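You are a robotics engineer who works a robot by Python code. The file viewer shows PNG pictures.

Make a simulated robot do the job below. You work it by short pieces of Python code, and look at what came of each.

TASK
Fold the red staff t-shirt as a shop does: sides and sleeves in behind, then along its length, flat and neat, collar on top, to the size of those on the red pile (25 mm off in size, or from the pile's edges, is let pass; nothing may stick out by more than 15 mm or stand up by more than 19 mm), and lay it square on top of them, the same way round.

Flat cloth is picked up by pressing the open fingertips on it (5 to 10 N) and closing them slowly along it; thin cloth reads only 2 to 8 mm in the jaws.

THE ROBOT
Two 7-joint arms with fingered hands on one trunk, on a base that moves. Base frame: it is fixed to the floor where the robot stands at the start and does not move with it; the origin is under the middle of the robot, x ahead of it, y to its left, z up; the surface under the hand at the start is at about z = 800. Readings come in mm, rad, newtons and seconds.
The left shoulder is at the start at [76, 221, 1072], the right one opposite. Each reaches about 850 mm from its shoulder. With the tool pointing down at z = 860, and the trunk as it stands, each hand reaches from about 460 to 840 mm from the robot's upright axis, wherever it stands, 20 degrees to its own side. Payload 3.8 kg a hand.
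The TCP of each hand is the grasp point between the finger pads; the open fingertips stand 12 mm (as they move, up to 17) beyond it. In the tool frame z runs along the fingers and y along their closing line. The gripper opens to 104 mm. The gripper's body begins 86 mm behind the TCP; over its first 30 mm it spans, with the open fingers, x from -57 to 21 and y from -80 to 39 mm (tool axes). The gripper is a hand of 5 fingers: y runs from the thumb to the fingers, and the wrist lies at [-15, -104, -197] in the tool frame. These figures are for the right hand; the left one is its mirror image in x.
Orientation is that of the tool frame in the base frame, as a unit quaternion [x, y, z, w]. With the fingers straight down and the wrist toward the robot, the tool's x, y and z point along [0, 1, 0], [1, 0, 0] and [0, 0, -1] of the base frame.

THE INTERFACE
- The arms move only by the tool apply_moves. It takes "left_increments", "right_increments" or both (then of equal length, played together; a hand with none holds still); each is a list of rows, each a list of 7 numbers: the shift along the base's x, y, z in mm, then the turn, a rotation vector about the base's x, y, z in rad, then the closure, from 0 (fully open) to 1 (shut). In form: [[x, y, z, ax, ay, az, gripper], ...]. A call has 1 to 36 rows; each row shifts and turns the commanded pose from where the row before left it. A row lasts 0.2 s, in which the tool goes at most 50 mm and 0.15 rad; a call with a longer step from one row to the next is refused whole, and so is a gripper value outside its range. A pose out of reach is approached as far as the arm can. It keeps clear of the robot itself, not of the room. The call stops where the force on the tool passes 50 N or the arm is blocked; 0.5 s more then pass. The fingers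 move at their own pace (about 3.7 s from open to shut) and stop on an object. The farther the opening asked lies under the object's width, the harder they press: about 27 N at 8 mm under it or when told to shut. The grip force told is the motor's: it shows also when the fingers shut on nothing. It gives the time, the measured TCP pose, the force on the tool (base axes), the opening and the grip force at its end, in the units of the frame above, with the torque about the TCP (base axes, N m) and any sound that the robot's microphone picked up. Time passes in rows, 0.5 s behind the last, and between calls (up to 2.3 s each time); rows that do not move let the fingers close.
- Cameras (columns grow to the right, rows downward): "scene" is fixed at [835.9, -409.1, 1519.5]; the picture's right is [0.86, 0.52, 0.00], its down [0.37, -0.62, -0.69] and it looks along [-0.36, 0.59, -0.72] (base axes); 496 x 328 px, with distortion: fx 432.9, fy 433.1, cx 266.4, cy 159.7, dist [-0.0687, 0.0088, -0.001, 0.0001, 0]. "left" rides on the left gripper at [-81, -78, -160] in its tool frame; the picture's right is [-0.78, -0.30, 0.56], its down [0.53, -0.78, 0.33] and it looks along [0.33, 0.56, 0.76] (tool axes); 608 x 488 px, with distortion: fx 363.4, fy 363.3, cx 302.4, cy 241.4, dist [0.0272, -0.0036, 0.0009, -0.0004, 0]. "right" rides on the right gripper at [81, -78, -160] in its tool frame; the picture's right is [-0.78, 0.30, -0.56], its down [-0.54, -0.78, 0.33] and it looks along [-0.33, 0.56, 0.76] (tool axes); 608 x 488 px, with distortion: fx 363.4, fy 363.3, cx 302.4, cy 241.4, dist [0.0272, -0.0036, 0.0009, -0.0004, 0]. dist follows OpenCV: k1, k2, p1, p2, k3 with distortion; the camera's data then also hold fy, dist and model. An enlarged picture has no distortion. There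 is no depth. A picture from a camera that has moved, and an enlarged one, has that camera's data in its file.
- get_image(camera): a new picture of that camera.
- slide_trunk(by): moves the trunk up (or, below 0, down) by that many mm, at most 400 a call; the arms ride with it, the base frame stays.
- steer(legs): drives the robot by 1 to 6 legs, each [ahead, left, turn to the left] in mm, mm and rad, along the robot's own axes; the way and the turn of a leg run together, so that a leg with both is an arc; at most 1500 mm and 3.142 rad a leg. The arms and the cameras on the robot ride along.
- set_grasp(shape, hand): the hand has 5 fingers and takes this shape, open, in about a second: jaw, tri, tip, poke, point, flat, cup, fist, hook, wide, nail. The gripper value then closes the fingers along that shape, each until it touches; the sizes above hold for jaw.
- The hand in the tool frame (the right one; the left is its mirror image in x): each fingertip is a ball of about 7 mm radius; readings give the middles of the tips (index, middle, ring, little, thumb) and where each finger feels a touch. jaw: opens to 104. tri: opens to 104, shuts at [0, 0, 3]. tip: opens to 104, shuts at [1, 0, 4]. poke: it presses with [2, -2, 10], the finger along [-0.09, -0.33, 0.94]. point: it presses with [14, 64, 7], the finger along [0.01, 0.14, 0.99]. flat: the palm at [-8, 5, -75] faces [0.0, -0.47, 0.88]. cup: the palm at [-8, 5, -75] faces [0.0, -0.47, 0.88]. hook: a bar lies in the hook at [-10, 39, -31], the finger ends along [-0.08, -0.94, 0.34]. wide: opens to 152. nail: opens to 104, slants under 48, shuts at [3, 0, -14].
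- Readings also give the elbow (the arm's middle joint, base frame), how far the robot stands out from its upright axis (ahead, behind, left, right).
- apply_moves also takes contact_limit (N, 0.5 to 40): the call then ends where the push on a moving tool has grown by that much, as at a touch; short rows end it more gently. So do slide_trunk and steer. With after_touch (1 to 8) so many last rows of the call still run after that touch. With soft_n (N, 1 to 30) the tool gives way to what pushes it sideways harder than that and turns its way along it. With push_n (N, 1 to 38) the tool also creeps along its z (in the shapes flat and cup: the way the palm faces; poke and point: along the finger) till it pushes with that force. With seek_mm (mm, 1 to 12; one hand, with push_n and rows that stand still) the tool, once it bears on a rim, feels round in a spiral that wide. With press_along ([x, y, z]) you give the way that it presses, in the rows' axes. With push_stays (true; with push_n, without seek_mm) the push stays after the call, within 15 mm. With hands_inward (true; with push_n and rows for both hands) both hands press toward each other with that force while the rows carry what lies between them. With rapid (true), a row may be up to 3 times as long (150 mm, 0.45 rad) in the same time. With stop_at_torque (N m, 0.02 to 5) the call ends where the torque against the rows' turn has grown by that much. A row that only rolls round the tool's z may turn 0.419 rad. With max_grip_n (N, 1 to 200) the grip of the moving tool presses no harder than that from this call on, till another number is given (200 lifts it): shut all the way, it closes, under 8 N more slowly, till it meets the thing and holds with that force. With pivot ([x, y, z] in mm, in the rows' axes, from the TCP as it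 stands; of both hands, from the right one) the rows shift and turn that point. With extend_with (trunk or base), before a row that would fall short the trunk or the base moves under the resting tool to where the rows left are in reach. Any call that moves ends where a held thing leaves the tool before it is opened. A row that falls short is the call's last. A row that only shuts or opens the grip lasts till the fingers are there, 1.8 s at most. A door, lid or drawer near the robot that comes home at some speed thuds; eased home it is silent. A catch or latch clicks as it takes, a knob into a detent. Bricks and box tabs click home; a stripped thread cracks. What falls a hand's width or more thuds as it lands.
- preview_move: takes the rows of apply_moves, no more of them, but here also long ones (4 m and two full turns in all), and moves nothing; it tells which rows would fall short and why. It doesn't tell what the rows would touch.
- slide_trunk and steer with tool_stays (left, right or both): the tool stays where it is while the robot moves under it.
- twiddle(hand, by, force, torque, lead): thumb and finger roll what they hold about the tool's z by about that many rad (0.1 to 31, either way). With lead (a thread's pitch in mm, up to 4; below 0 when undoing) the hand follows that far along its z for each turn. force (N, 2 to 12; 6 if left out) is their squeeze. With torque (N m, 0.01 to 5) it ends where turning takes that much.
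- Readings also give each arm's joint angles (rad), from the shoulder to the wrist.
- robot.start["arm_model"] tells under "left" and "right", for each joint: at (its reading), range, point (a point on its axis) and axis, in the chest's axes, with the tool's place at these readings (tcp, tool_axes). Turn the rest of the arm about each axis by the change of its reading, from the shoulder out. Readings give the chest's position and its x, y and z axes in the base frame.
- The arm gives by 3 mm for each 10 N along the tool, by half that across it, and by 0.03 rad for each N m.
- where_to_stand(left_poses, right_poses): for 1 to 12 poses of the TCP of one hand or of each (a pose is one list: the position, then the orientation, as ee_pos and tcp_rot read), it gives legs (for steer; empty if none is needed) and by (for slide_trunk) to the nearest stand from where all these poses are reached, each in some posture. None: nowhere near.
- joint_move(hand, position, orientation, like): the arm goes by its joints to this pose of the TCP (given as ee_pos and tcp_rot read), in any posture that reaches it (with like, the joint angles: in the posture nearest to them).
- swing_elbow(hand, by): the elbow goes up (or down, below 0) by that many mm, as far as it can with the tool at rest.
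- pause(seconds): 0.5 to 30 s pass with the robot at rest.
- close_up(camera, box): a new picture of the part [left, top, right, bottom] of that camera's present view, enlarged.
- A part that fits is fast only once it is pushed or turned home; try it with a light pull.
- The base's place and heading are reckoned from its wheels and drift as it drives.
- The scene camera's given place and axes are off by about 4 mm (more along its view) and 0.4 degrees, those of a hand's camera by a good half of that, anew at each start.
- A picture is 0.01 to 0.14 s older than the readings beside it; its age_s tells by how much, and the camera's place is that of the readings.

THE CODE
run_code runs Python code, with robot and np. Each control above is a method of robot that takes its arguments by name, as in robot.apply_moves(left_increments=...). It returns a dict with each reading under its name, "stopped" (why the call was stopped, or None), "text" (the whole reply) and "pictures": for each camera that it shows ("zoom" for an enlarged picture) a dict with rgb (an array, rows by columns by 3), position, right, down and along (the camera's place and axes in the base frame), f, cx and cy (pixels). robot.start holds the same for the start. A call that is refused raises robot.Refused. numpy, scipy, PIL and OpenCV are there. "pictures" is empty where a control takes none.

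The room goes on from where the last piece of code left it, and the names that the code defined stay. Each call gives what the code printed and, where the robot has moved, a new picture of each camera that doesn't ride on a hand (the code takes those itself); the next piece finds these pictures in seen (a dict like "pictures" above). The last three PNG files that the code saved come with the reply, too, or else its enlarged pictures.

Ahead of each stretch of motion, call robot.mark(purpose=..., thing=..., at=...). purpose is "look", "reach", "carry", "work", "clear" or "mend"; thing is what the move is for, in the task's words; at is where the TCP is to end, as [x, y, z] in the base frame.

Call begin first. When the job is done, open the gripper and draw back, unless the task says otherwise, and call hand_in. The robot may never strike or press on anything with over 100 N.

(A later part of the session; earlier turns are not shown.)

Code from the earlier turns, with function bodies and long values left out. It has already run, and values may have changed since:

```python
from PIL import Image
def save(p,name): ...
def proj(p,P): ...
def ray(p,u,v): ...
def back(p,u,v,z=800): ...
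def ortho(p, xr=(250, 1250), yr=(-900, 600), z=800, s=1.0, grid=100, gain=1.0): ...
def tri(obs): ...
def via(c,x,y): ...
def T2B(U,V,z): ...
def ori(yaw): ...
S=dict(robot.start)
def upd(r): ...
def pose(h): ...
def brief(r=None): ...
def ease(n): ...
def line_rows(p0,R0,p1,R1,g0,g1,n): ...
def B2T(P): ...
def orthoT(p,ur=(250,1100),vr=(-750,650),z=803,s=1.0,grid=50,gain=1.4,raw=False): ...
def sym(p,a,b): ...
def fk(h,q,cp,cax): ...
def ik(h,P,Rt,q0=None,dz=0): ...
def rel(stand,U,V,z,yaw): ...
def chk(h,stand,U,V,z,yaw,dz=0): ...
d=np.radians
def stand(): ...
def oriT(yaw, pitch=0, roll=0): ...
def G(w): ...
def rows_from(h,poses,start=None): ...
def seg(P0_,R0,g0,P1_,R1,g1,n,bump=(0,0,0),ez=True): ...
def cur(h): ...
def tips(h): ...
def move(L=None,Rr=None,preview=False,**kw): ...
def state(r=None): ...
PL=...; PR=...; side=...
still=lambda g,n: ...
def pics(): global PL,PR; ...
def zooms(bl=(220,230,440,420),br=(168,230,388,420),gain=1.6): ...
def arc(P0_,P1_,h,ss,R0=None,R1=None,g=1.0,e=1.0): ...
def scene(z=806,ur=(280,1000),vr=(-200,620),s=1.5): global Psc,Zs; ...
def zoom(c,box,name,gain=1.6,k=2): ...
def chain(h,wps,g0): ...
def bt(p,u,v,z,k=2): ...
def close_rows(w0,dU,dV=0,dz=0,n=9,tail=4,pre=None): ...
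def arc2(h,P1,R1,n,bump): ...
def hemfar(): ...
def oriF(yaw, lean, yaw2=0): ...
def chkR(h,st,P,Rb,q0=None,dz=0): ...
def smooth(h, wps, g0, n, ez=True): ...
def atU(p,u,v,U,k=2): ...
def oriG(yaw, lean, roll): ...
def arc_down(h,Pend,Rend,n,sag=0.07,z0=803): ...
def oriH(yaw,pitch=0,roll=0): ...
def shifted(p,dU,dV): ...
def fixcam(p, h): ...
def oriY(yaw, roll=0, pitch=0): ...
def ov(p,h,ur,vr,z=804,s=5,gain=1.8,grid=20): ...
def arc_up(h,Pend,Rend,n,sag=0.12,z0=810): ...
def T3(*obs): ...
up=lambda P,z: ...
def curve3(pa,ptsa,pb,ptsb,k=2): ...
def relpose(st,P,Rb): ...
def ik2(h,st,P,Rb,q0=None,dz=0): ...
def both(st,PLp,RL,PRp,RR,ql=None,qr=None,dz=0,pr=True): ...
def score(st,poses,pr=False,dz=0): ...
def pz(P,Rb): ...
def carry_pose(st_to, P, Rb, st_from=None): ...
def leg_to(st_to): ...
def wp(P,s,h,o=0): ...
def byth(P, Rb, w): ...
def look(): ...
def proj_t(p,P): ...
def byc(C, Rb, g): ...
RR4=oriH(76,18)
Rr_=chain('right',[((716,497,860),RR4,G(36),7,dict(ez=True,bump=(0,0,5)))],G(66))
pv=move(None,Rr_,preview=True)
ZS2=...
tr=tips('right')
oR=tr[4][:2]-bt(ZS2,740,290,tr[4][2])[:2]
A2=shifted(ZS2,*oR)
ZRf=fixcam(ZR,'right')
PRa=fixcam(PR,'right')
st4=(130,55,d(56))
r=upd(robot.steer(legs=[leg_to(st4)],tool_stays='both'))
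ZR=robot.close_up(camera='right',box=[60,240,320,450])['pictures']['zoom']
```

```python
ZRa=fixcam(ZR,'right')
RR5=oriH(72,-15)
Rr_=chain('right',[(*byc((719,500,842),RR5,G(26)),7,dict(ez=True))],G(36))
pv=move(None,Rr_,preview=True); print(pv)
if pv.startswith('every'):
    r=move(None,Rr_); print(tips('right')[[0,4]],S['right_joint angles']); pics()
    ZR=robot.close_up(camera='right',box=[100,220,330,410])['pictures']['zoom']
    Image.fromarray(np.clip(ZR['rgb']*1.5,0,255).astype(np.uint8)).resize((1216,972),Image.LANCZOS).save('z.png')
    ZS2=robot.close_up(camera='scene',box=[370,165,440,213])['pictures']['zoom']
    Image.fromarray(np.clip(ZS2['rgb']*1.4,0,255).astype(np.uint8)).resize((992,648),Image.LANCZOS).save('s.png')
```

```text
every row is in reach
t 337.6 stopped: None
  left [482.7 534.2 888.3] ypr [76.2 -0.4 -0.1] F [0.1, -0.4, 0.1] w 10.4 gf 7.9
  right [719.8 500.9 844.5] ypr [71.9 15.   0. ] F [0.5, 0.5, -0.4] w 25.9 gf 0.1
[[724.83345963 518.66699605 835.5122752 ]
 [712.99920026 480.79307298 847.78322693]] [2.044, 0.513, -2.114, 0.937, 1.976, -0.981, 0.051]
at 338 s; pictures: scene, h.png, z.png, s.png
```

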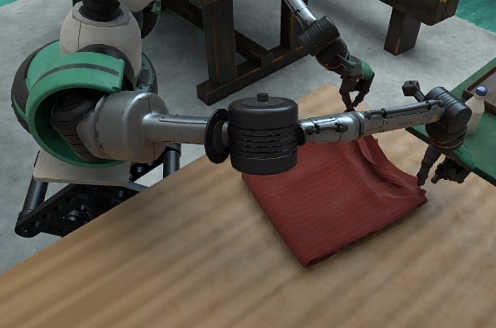

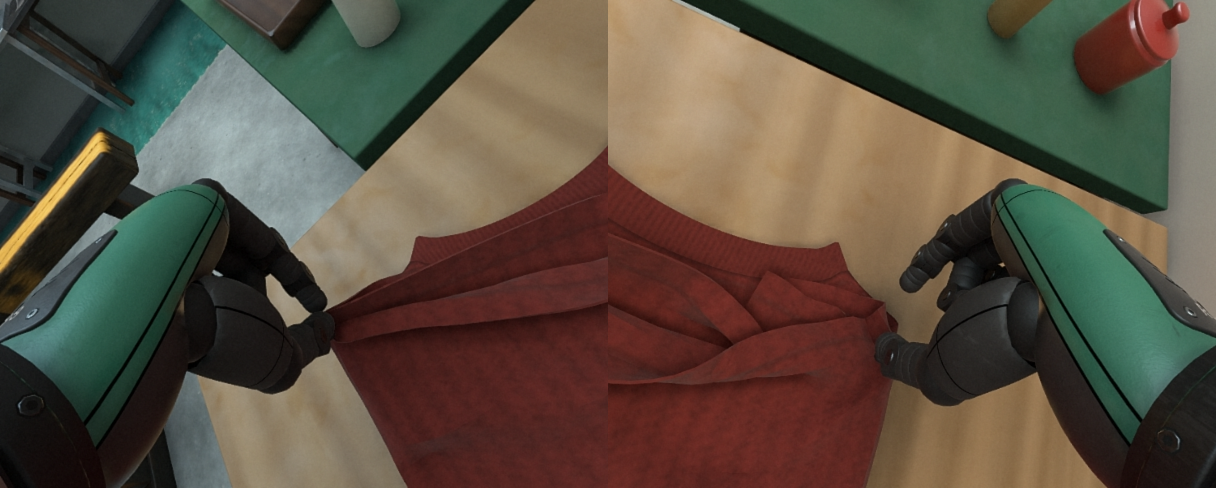

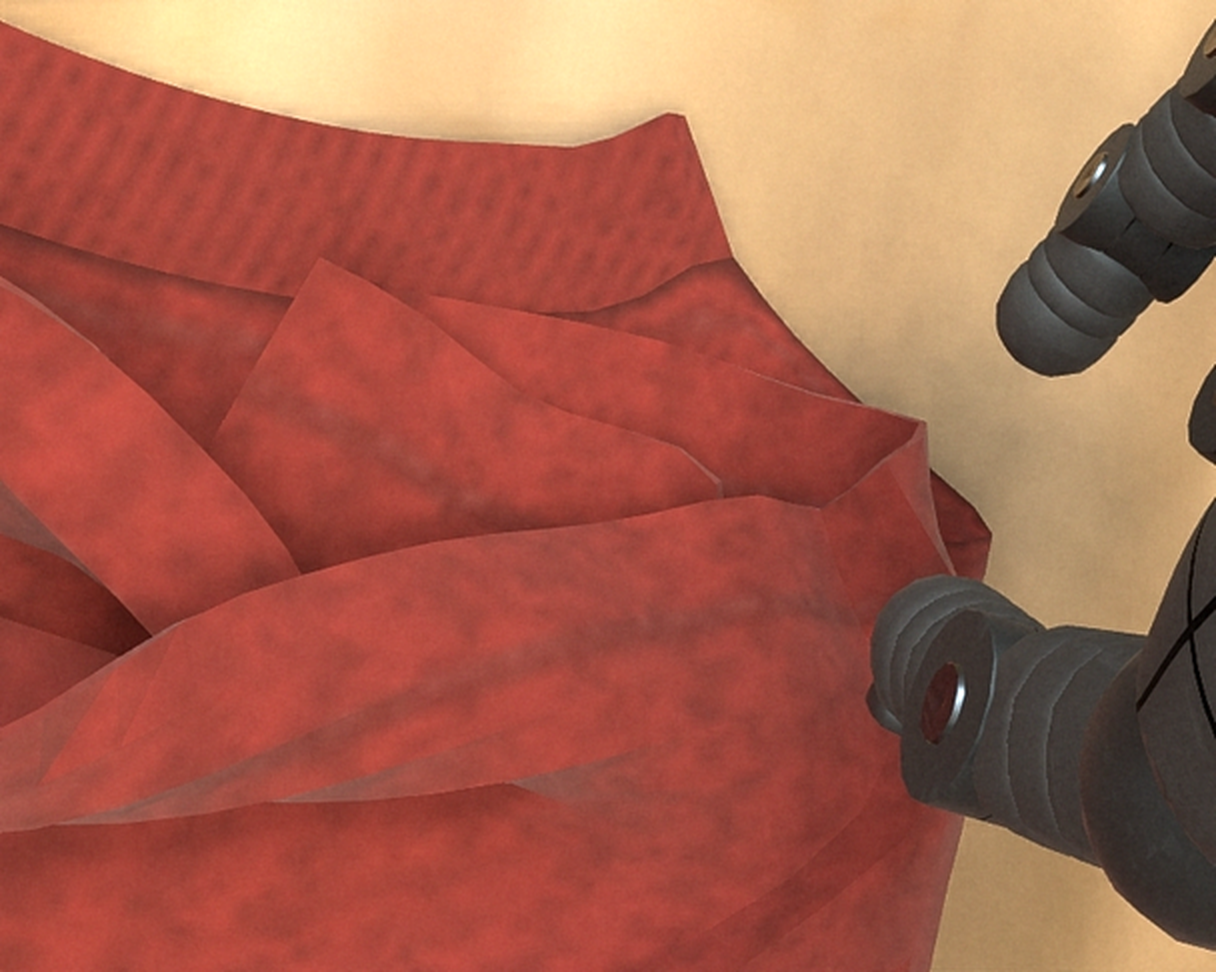

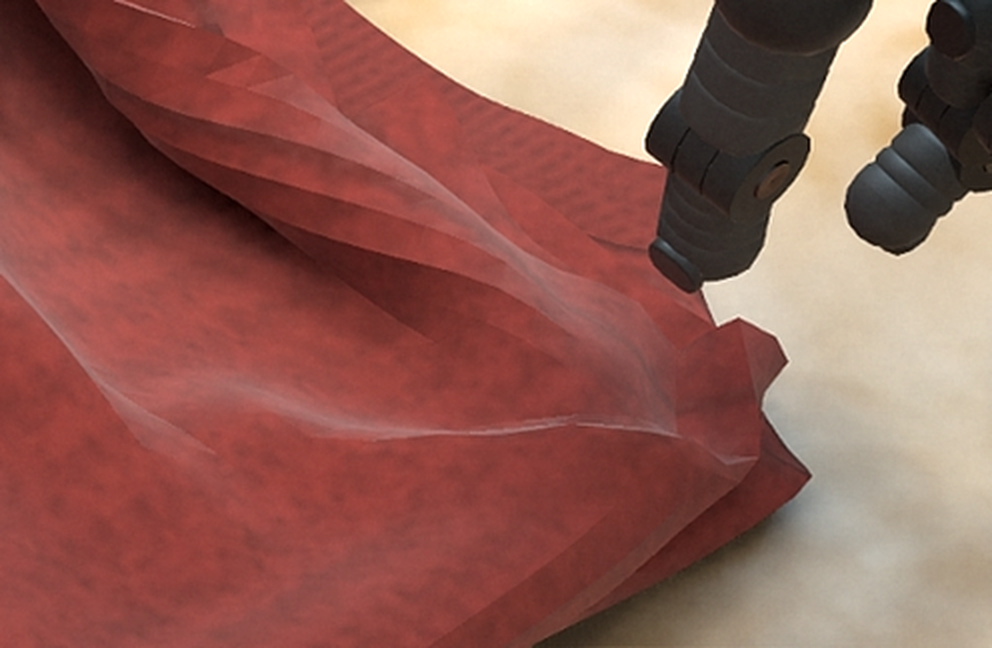

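```python
ZRf=fixcam(ZR,'right')
for nm,a,b in [('collar tip',(631,225),(680,114)),('neck seam',(690,350),(733,259)),('tip',(895,457),(925,421)),('tip c',(876,462),(905,445)),('hump',(765,496),(762,495)),('hump2',(812,526),(820,508)),('flap corner',(357,268),(323,258)),('inner kink',(722,494),(721,487))]:
    print(nm,T3((ZRa,a[0]/2,a[1]/2),(ZRf,b[0]/2,b[1]/2)))
print('far shoulder',[bt(ZRf,990,533,z) for z in(802,806,810)])
tr=tips('right'); k2=992/ZS2['rgb'].shape[1]; k3=648/ZS2['rgb'].shape[0]; print(k2,k3)
oR=tr[0][:2]-bt(ZS2,888,208,tr[0][2])[:2]; print(oR); A2=shifted(ZS2,*oR)
for nm,a,b in [('tip',(925,421),(787,361)),('tip b',(925,421),(775,337)),('tip c',(905,445),(740,319)),('shoulder',(990,533),(811,476))]:
    print(nm,T3((ZRf,a[0]/2,a[1]/2),(A2,b[0]/2,b[1]/2)))
```

```text
collar tip (array([686.6, 537.4, 800.9]), array([1.1, 1.1]))
neck seam (array([697.6, 522. , 799.1]), array([0.7, 0.7]))
tip (array([721.6, 506.5, 812.2]), array([0., 0.]))
tip c (array([717.8, 503.4, 814.8]), array([0.6, 0.6]))
hump (array([702.2, 494.9, 814.5]), array([0.5, 0.5]))
hump2 (array([710.7, 494.6, 810.9]), array([0.3, 0.3]))
flap corner (array([650.5, 510.7, 812.5]), array([1., 1.]))
inner kink (array([697.8, 495.1, 812.1]), array([0.7, 0.7]))
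far shoulder [array([737.4, 495.3, 802. ]), array([735.5, 495.2, 806. ]), array([733.6, 495.2, 810. ])]
2.0 2.0
[15.73345963 -1.43300395]
tip (array([723.8, 506.8, 806.5]), array([0.2, 0.2]))
tip b (array([721.3, 506.1, 811. ]), array([0.8, 0.8]))
tip c (array([717.1, 502.2, 814.8]), array([1.6, 1.6]))
shoulder (array([738. , 495.1, 800.3]), array([0.3, 0.3]))
at 338 s; pictures: none, as the robot has not moved
```

```python
RR6=oriH(72,-9)
C0=np.array([718.5,500.5,812.3]); C1=C0-[1.2,3.6,0]
Rr_=chain('right',[(*byc(C0,RR6,G(21)),6,dict(ez=True)),(*byc(C1,RR6,1.0),6),(*byc(C1,RR6,1.0),2)],G(26))
pv=move(None,Rr_,preview=True); print(pv)
if pv.startswith('every'):
    r=move(None,Rr_,max_grip_n=8); print(tips('right')[[0,4]]); pics()
    ZR=robot.close_up(camera='right',box=[100,220,330,410])['pictures']['zoom']
    Image.fromarray(np.clip(ZR['rgb']*1.5,0,255).astype(np.uint8)).resize((1216,972),Image.LANCZOS).save('z.png')
    ZS2=robot.close_up(camera='scene',box=[370,165,440,213])['pictures']['zoom']
    Image.fromarray(np.clip(ZS2['rgb']*1.4,0,255).astype(np.uint8)).resize((992,648),Image.LANCZOS).save('s.png')
```

```text
every row is in reach
t 341.5 stopped: None
  left [482.7 534.2 888.3] ypr [76.2 -0.4 -0.1] F [-0.1, -0.5, 0.1] w 10.4 gf 8.0
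  right [716.8 497.5 815.3] ypr [71.8  9.1 -0.2] F [0.4, 0.6, -0.2] w 9.9 gf 7.9
[[716.77720952 502.80326002 812.36712213]
 [712.95883488 488.67140963 815.3202255 ]]
at 342 s; pictures: scene, h.png, z.png, s.png
```

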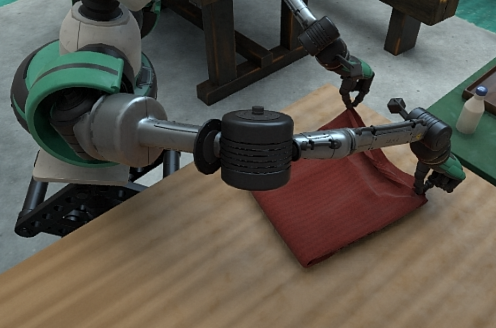

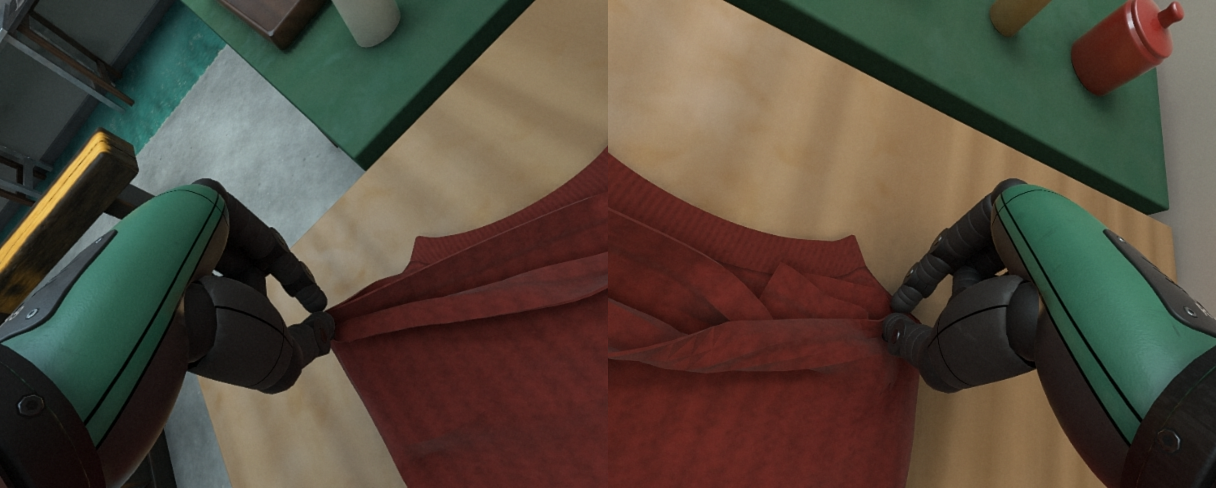

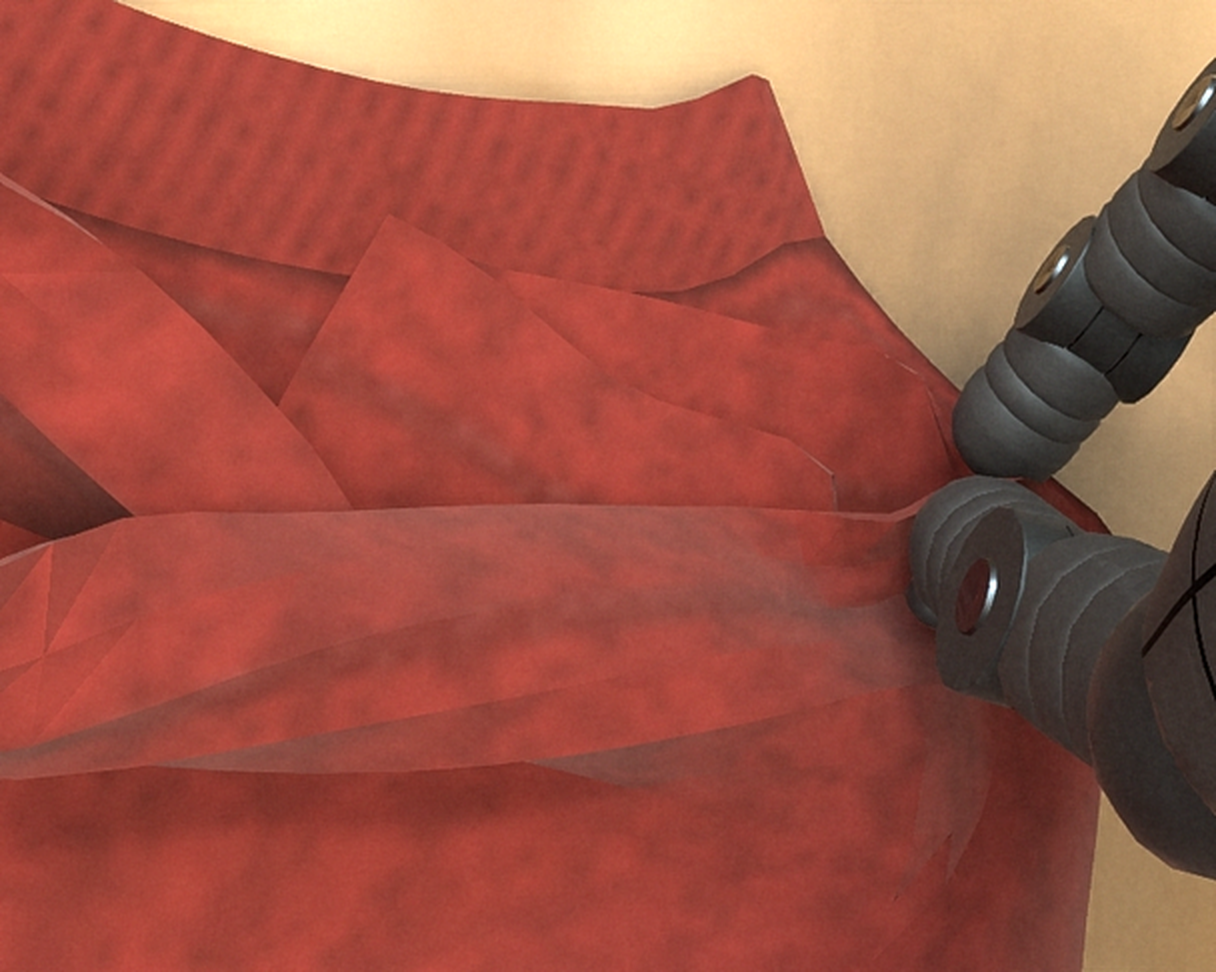

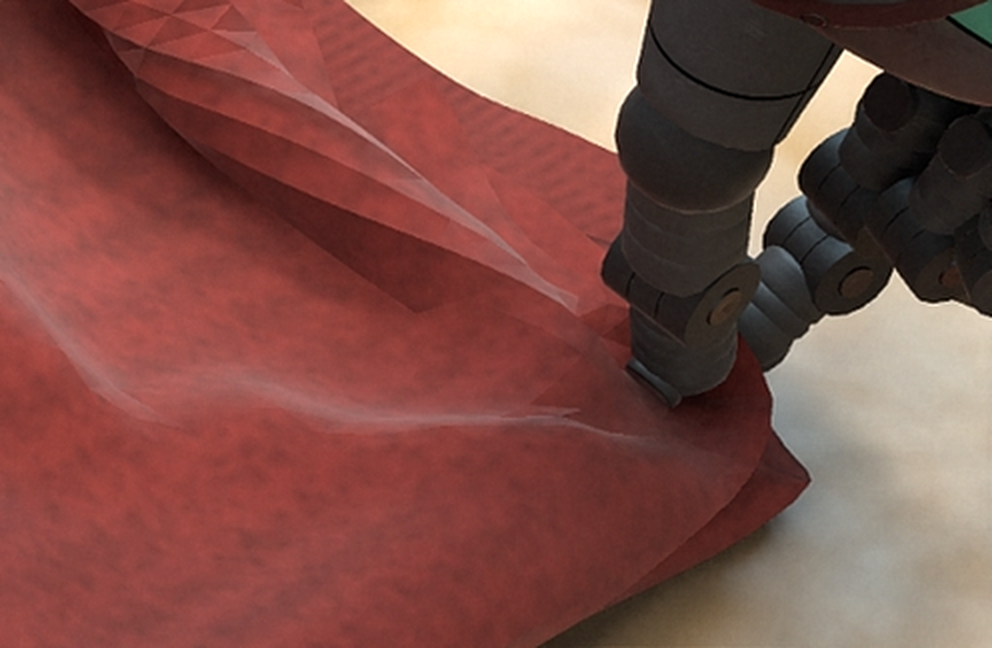

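```python
robot.mark(purpose='mend',thing='red staff t-shirt, lay the hem square on the collar half',at=[float(x) for x in T2B(738,487,880)])
L=chain('left',[((489,534,884),oriH(76,-10),1.0,9,dict(ez=True))],1.0)
Rr_=smooth('right',[((722,493,846),oriH(76,-10),1.0),((738,484,880),oriH(78,-10),1.0)],1.0,9)
pv=move(L,Rr_,preview=True); print(pv)
if pv.startswith('every'):
    r=move(L,Rr_); look()
    ZS=robot.close_up(camera='scene',box=[230,110,440,280])['pictures']['zoom']
    Image.fromarray(np.clip(ZS['rgb']*1.4,0,255).astype(np.uint8)).resize((1240,int(1240*ZS['rgb'].shape[0]/ZS['rgb'].shape[1])),Image.LANCZOS).save('s.png')
```

```text
every row is in reach
t 343.7 stopped: None
  left [489.3 533.2 884.1] ypr [76.1 10.   0. ] F [-0.1, -0.4, 0.0] w 10.4 gf 7.6
  right [738.1 484.1 880.3] ypr [78.2 10.   0.2] F [-0.1, 0.3, -0.1] w 9.9 gf 7.4
at 344 s; pictures: scene, o.png, h.png, s.png
```

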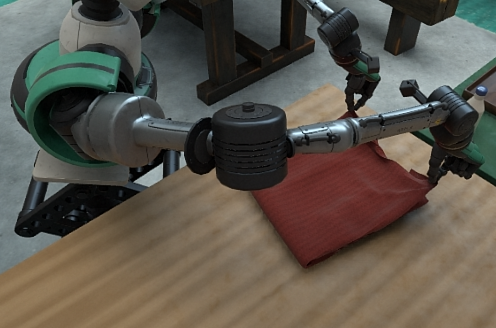

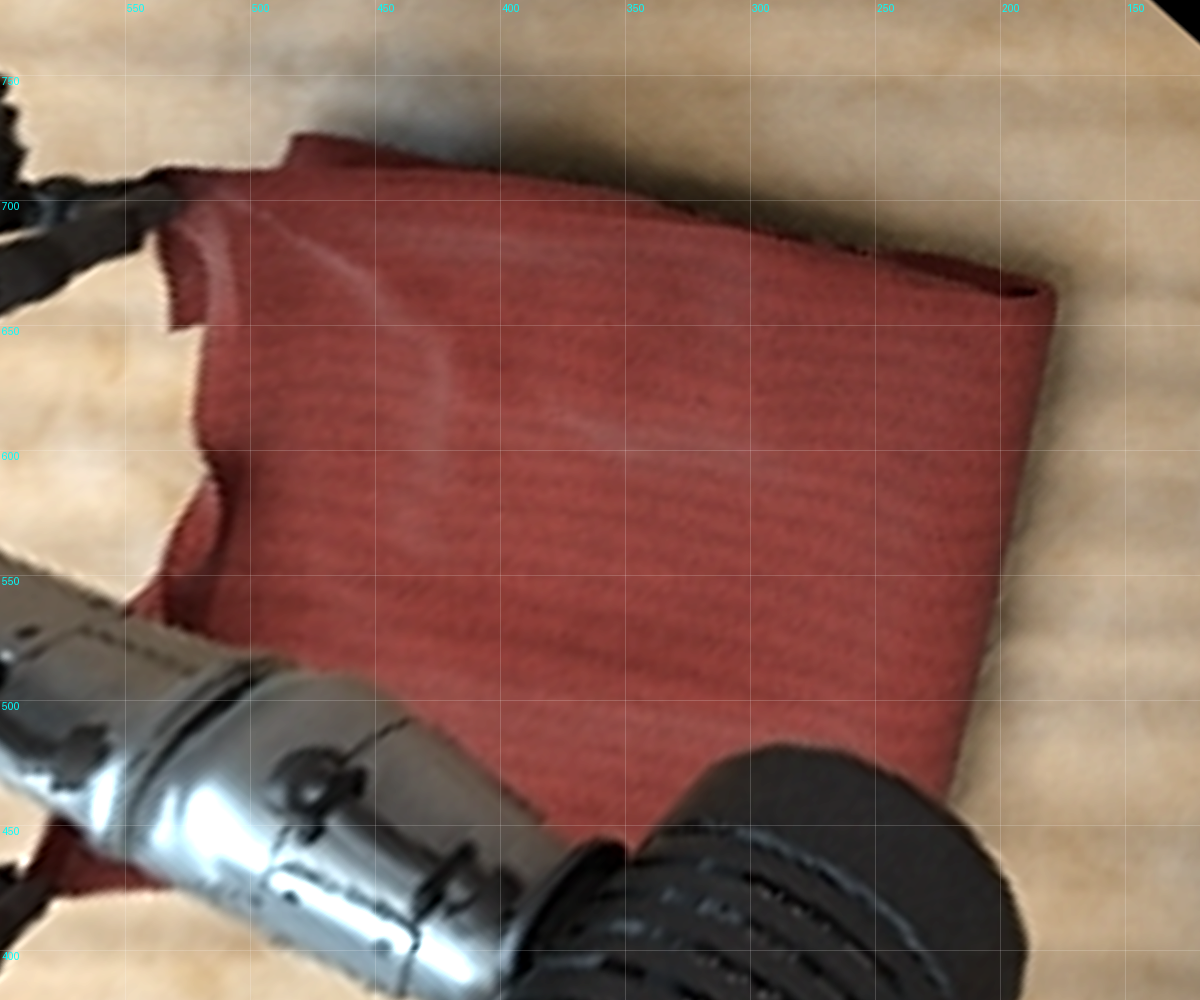

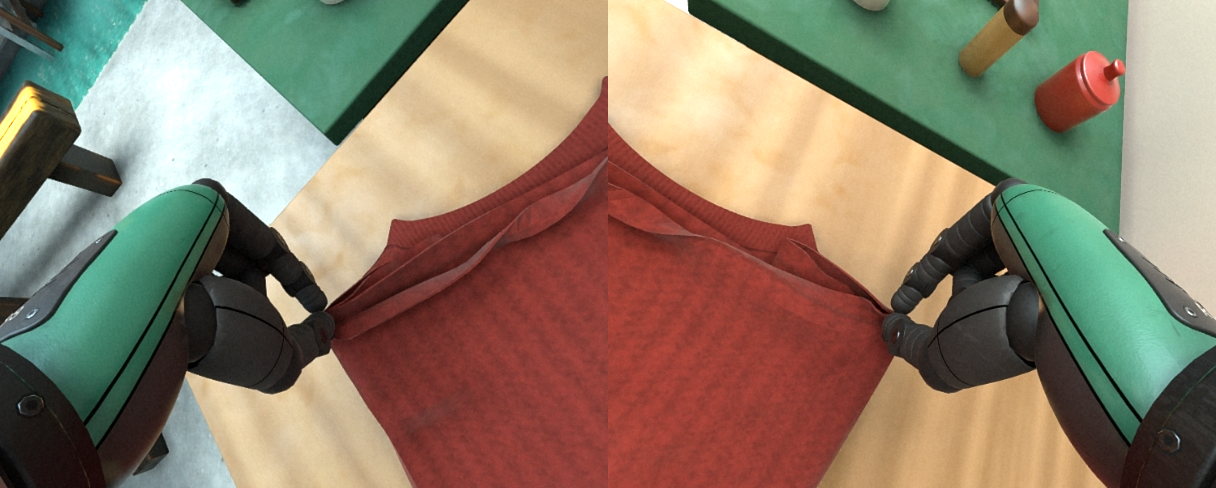

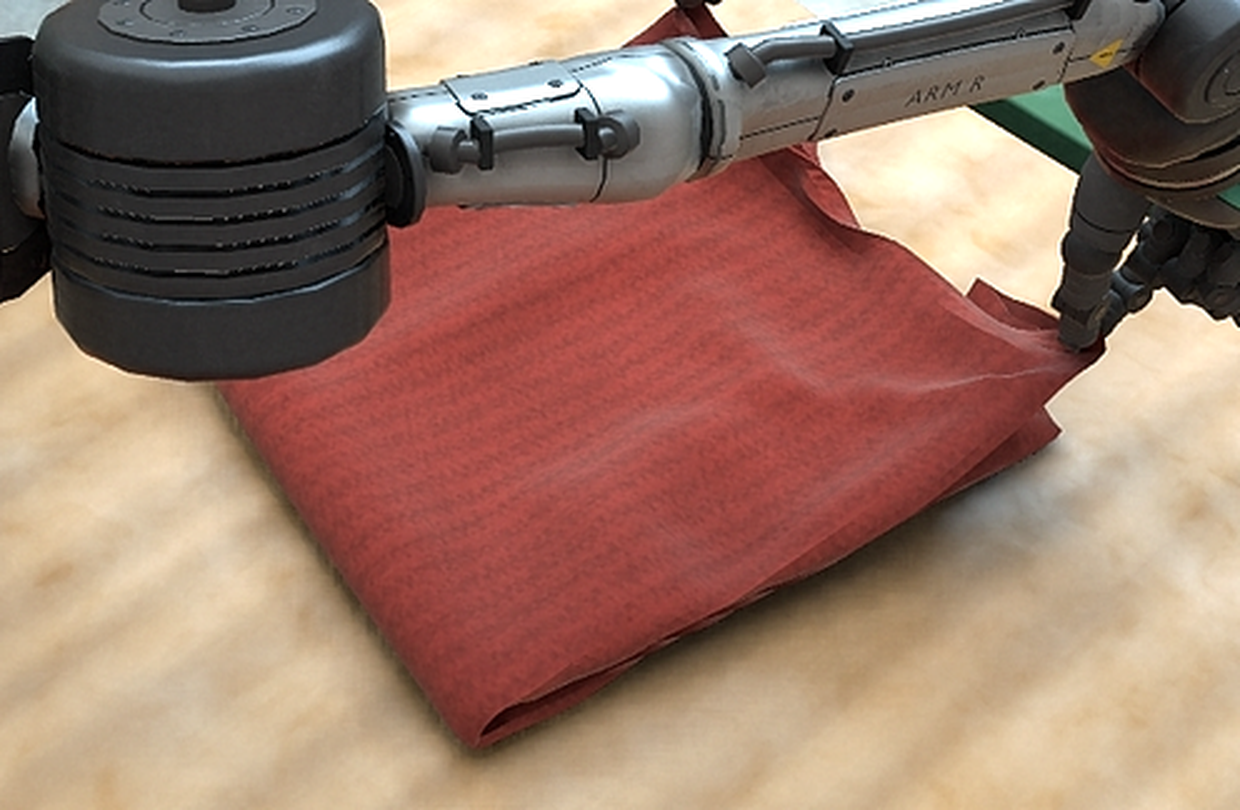

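```python
L=smooth('left',[((490.5,538.5,858),oriH(76,-15),1.0),((491.5,541,828),oriH(76,-20),1.0)],1.0,8)
Rr_=smooth('right',[((739.5,489,852),oriH(78,-15),1.0),((740.5,492,823),oriH(78,-20),1.0)],1.0,8)
pv=move(L,Rr_,preview=True); print(pv)
if pv.startswith('every'):
    r=move(L,Rr_); look()
    a=ov(PL,'left',(420,780),(380,600),z=810,s=2.8); b=ov(PR,'right',(420,780),(380,600),z=810,s=2.8)
    side(np.array(a),np.array(b)).save('z.png')
```

```text
every row is in reach
t 346.2 stopped: None
  left [490.7 542.  827.9] ypr [76.1 19.7  0.1] F [-0.2, -0.3, 0.3] w 10.4 gf 7.3
  right [740.2 491.4 822.8] ypr [78.1 19.9  0. ] F [0.4, 0.4, 0.2] w 9.9 gf 8.3
at 346 s; pictures: scene, o.png, h.png, z.png
```

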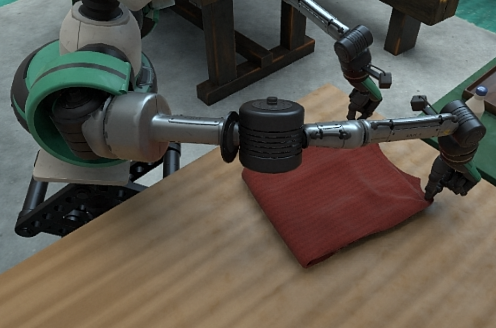

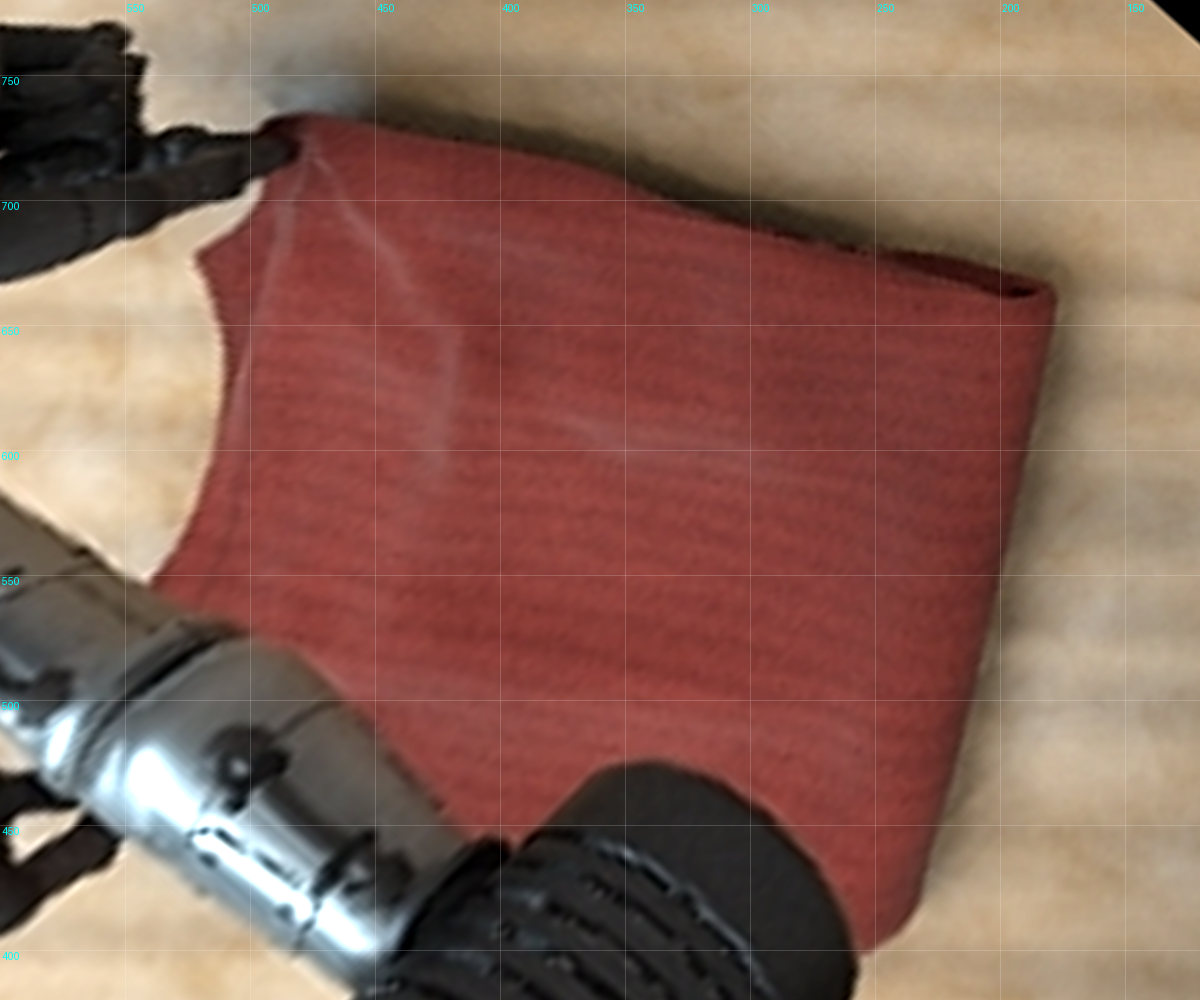

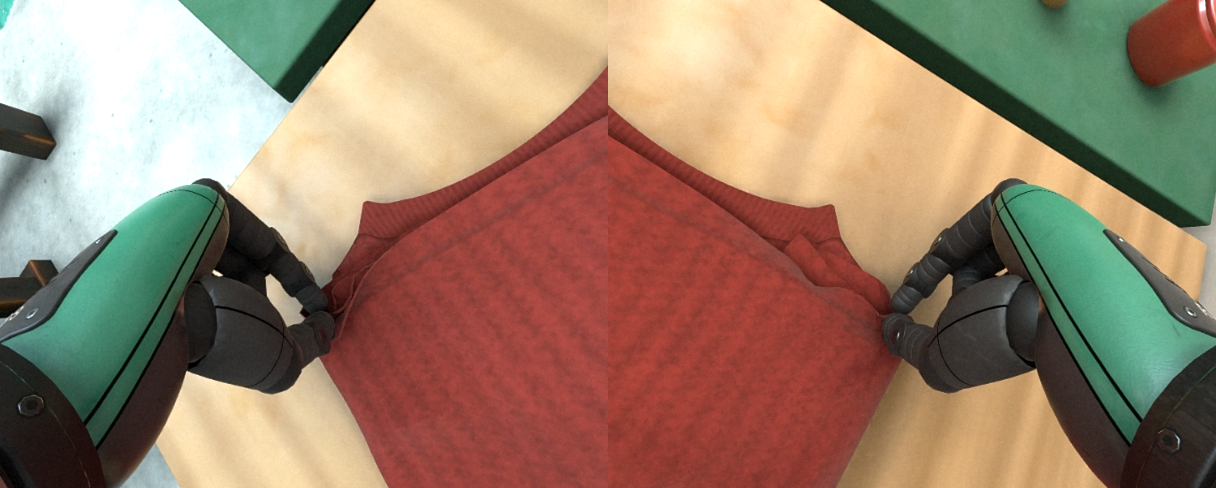

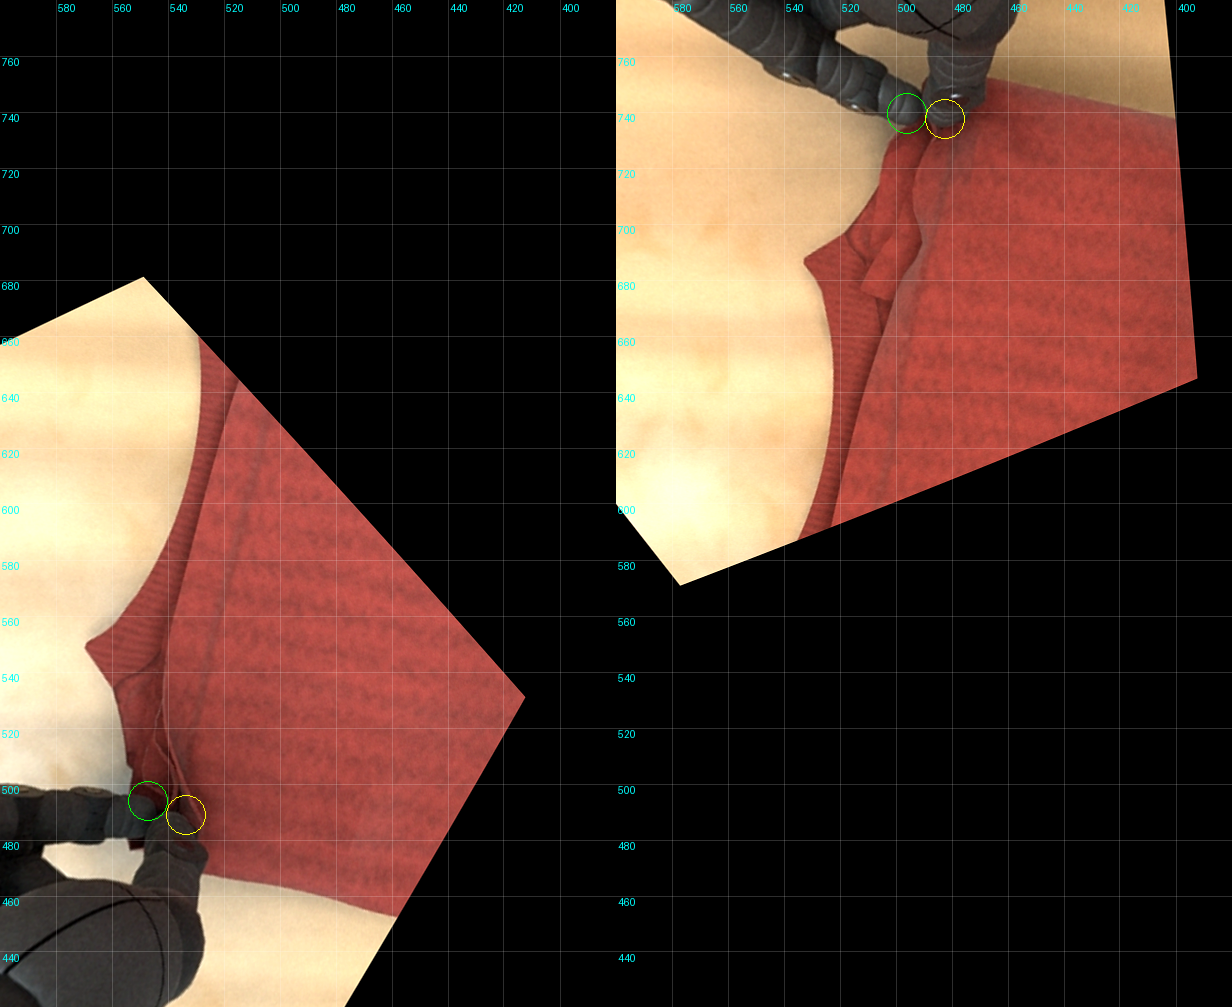

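```python
pl,Rl=cur('left'); pr,Rr0=cur('right'); a2=np.array([0.21,0.978,0]); n2=np.array([0.978,-0.21,0])
robot.mark(purpose='clear',thing='red staff t-shirt, hem',at=[float(x) for x in T2B(*(pr+[0,0,70]))])
pl1=pl+9*n2+[0,0,-2]; pr1=pr+[0,0,-1]
L=chain('left',[(pl1,Rl,1.0,3,dict(ez=True)),(pl1+8*a2+[0,0,5],Rl,G(20),4),(pl1+20*a2-4*n2+[0,0,22],oriH(76,-14),G(30),3),(pl1+5*a2+[0,0,70],oriH(70,0),G(36),4)],1.0)
Rr_=chain('right',[(pr1,Rr0,1.0,3,dict(ez=True)),(pr1+8*a2+[0,0,5],Rr0,G(20),4),(pr1+18*a2+2*n2+[0,0,22],oriH(78,-14),G(30),3),(pr1+5*a2+[0,0,74],oriH(84,0),G(36),4)],1.0)
pv=move(L,Rr_,preview=True); print(pv)
if pv.startswith('every'):
    r=move(L,Rr_); look()
    a=ov(PL,'left',(420,780),(380,600),z=810,s=2.8); b=ov(PR,'right',(420,780),(380,600),z=810,s=2.8)
    side(np.array(a),np.array(b)).save('z.png')
```

```text
every row is in reach
t 350.1 stopped: None
  left [501.3 543.9 896.3] ypr [69.8  0.2 -0.1] F [0.1, -0.1, 0.1] w 34.7 gf 0.0
  right [741.  496.6 895.6] ypr [83.9  0.2 -0.2] F [0.0, 0.9, -0.1] w 37.1 gf 0.0
at 350 s; pictures: scene, o.png, h.png, z.png
```

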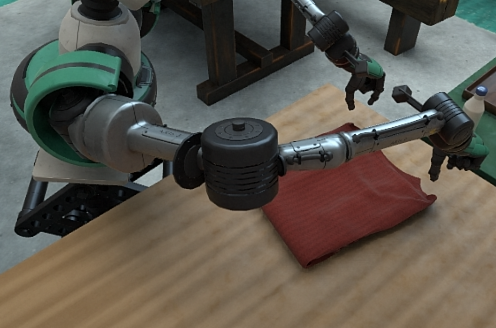

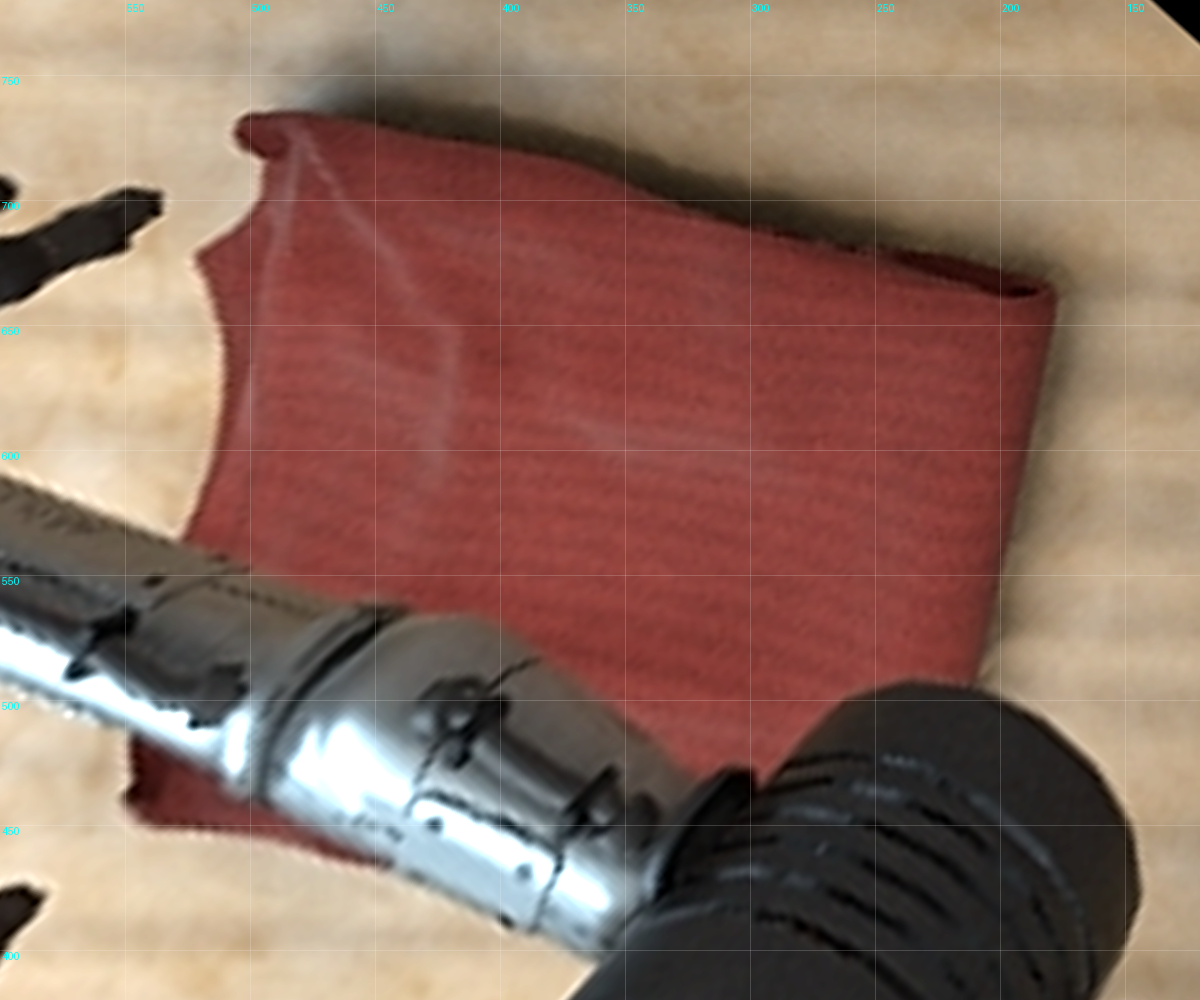

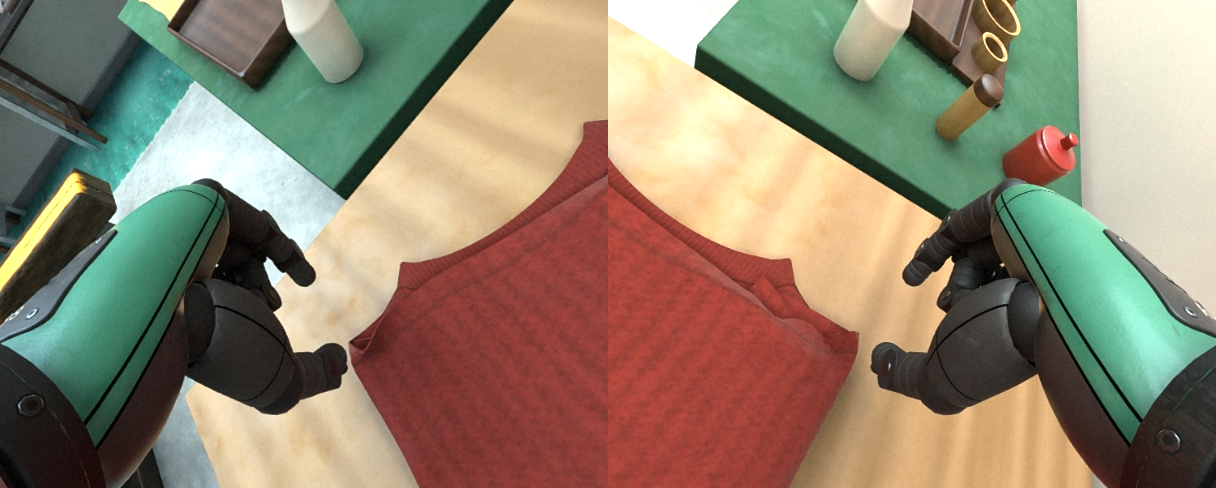

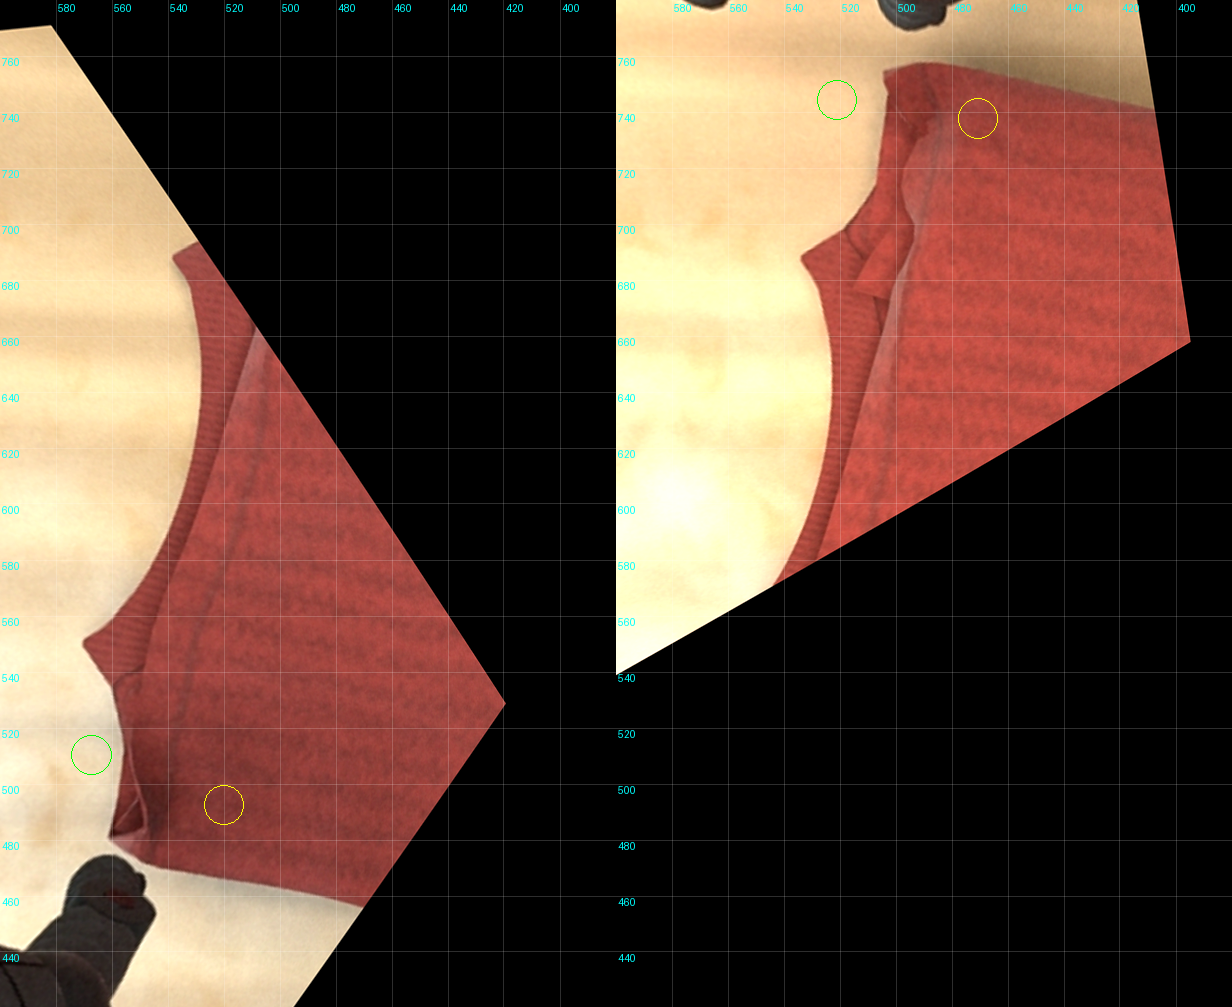

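```python
ZL=robot.close_up(camera='left',box=[320,250,470,400])['pictures']['zoom']; ZR=robot.close_up(camera='right',box=[130,250,280,400])['pictures']['zoom']
side(*[np.clip(x['rgb']*1.5,0,255).astype(np.uint8) for x in(ZL,ZR)]).save('z.png')
ZS1=robot.close_up(camera='scene',box=[310,105,380,151])['pictures']['zoom']; ZS2=robot.close_up(camera='scene',box=[385,172,455,218])['pictures']['zoom']
I=Image.fromarray(np.vstack([np.clip(x['rgb']*1.4,0,255).astype(np.uint8) for x in(ZS1,ZS2)])); I.resize((I.width*2,I.height*2),Image.LANCZOS).save('s.png')
```

```text
at 350 s; pictures: z.png, s.png
```

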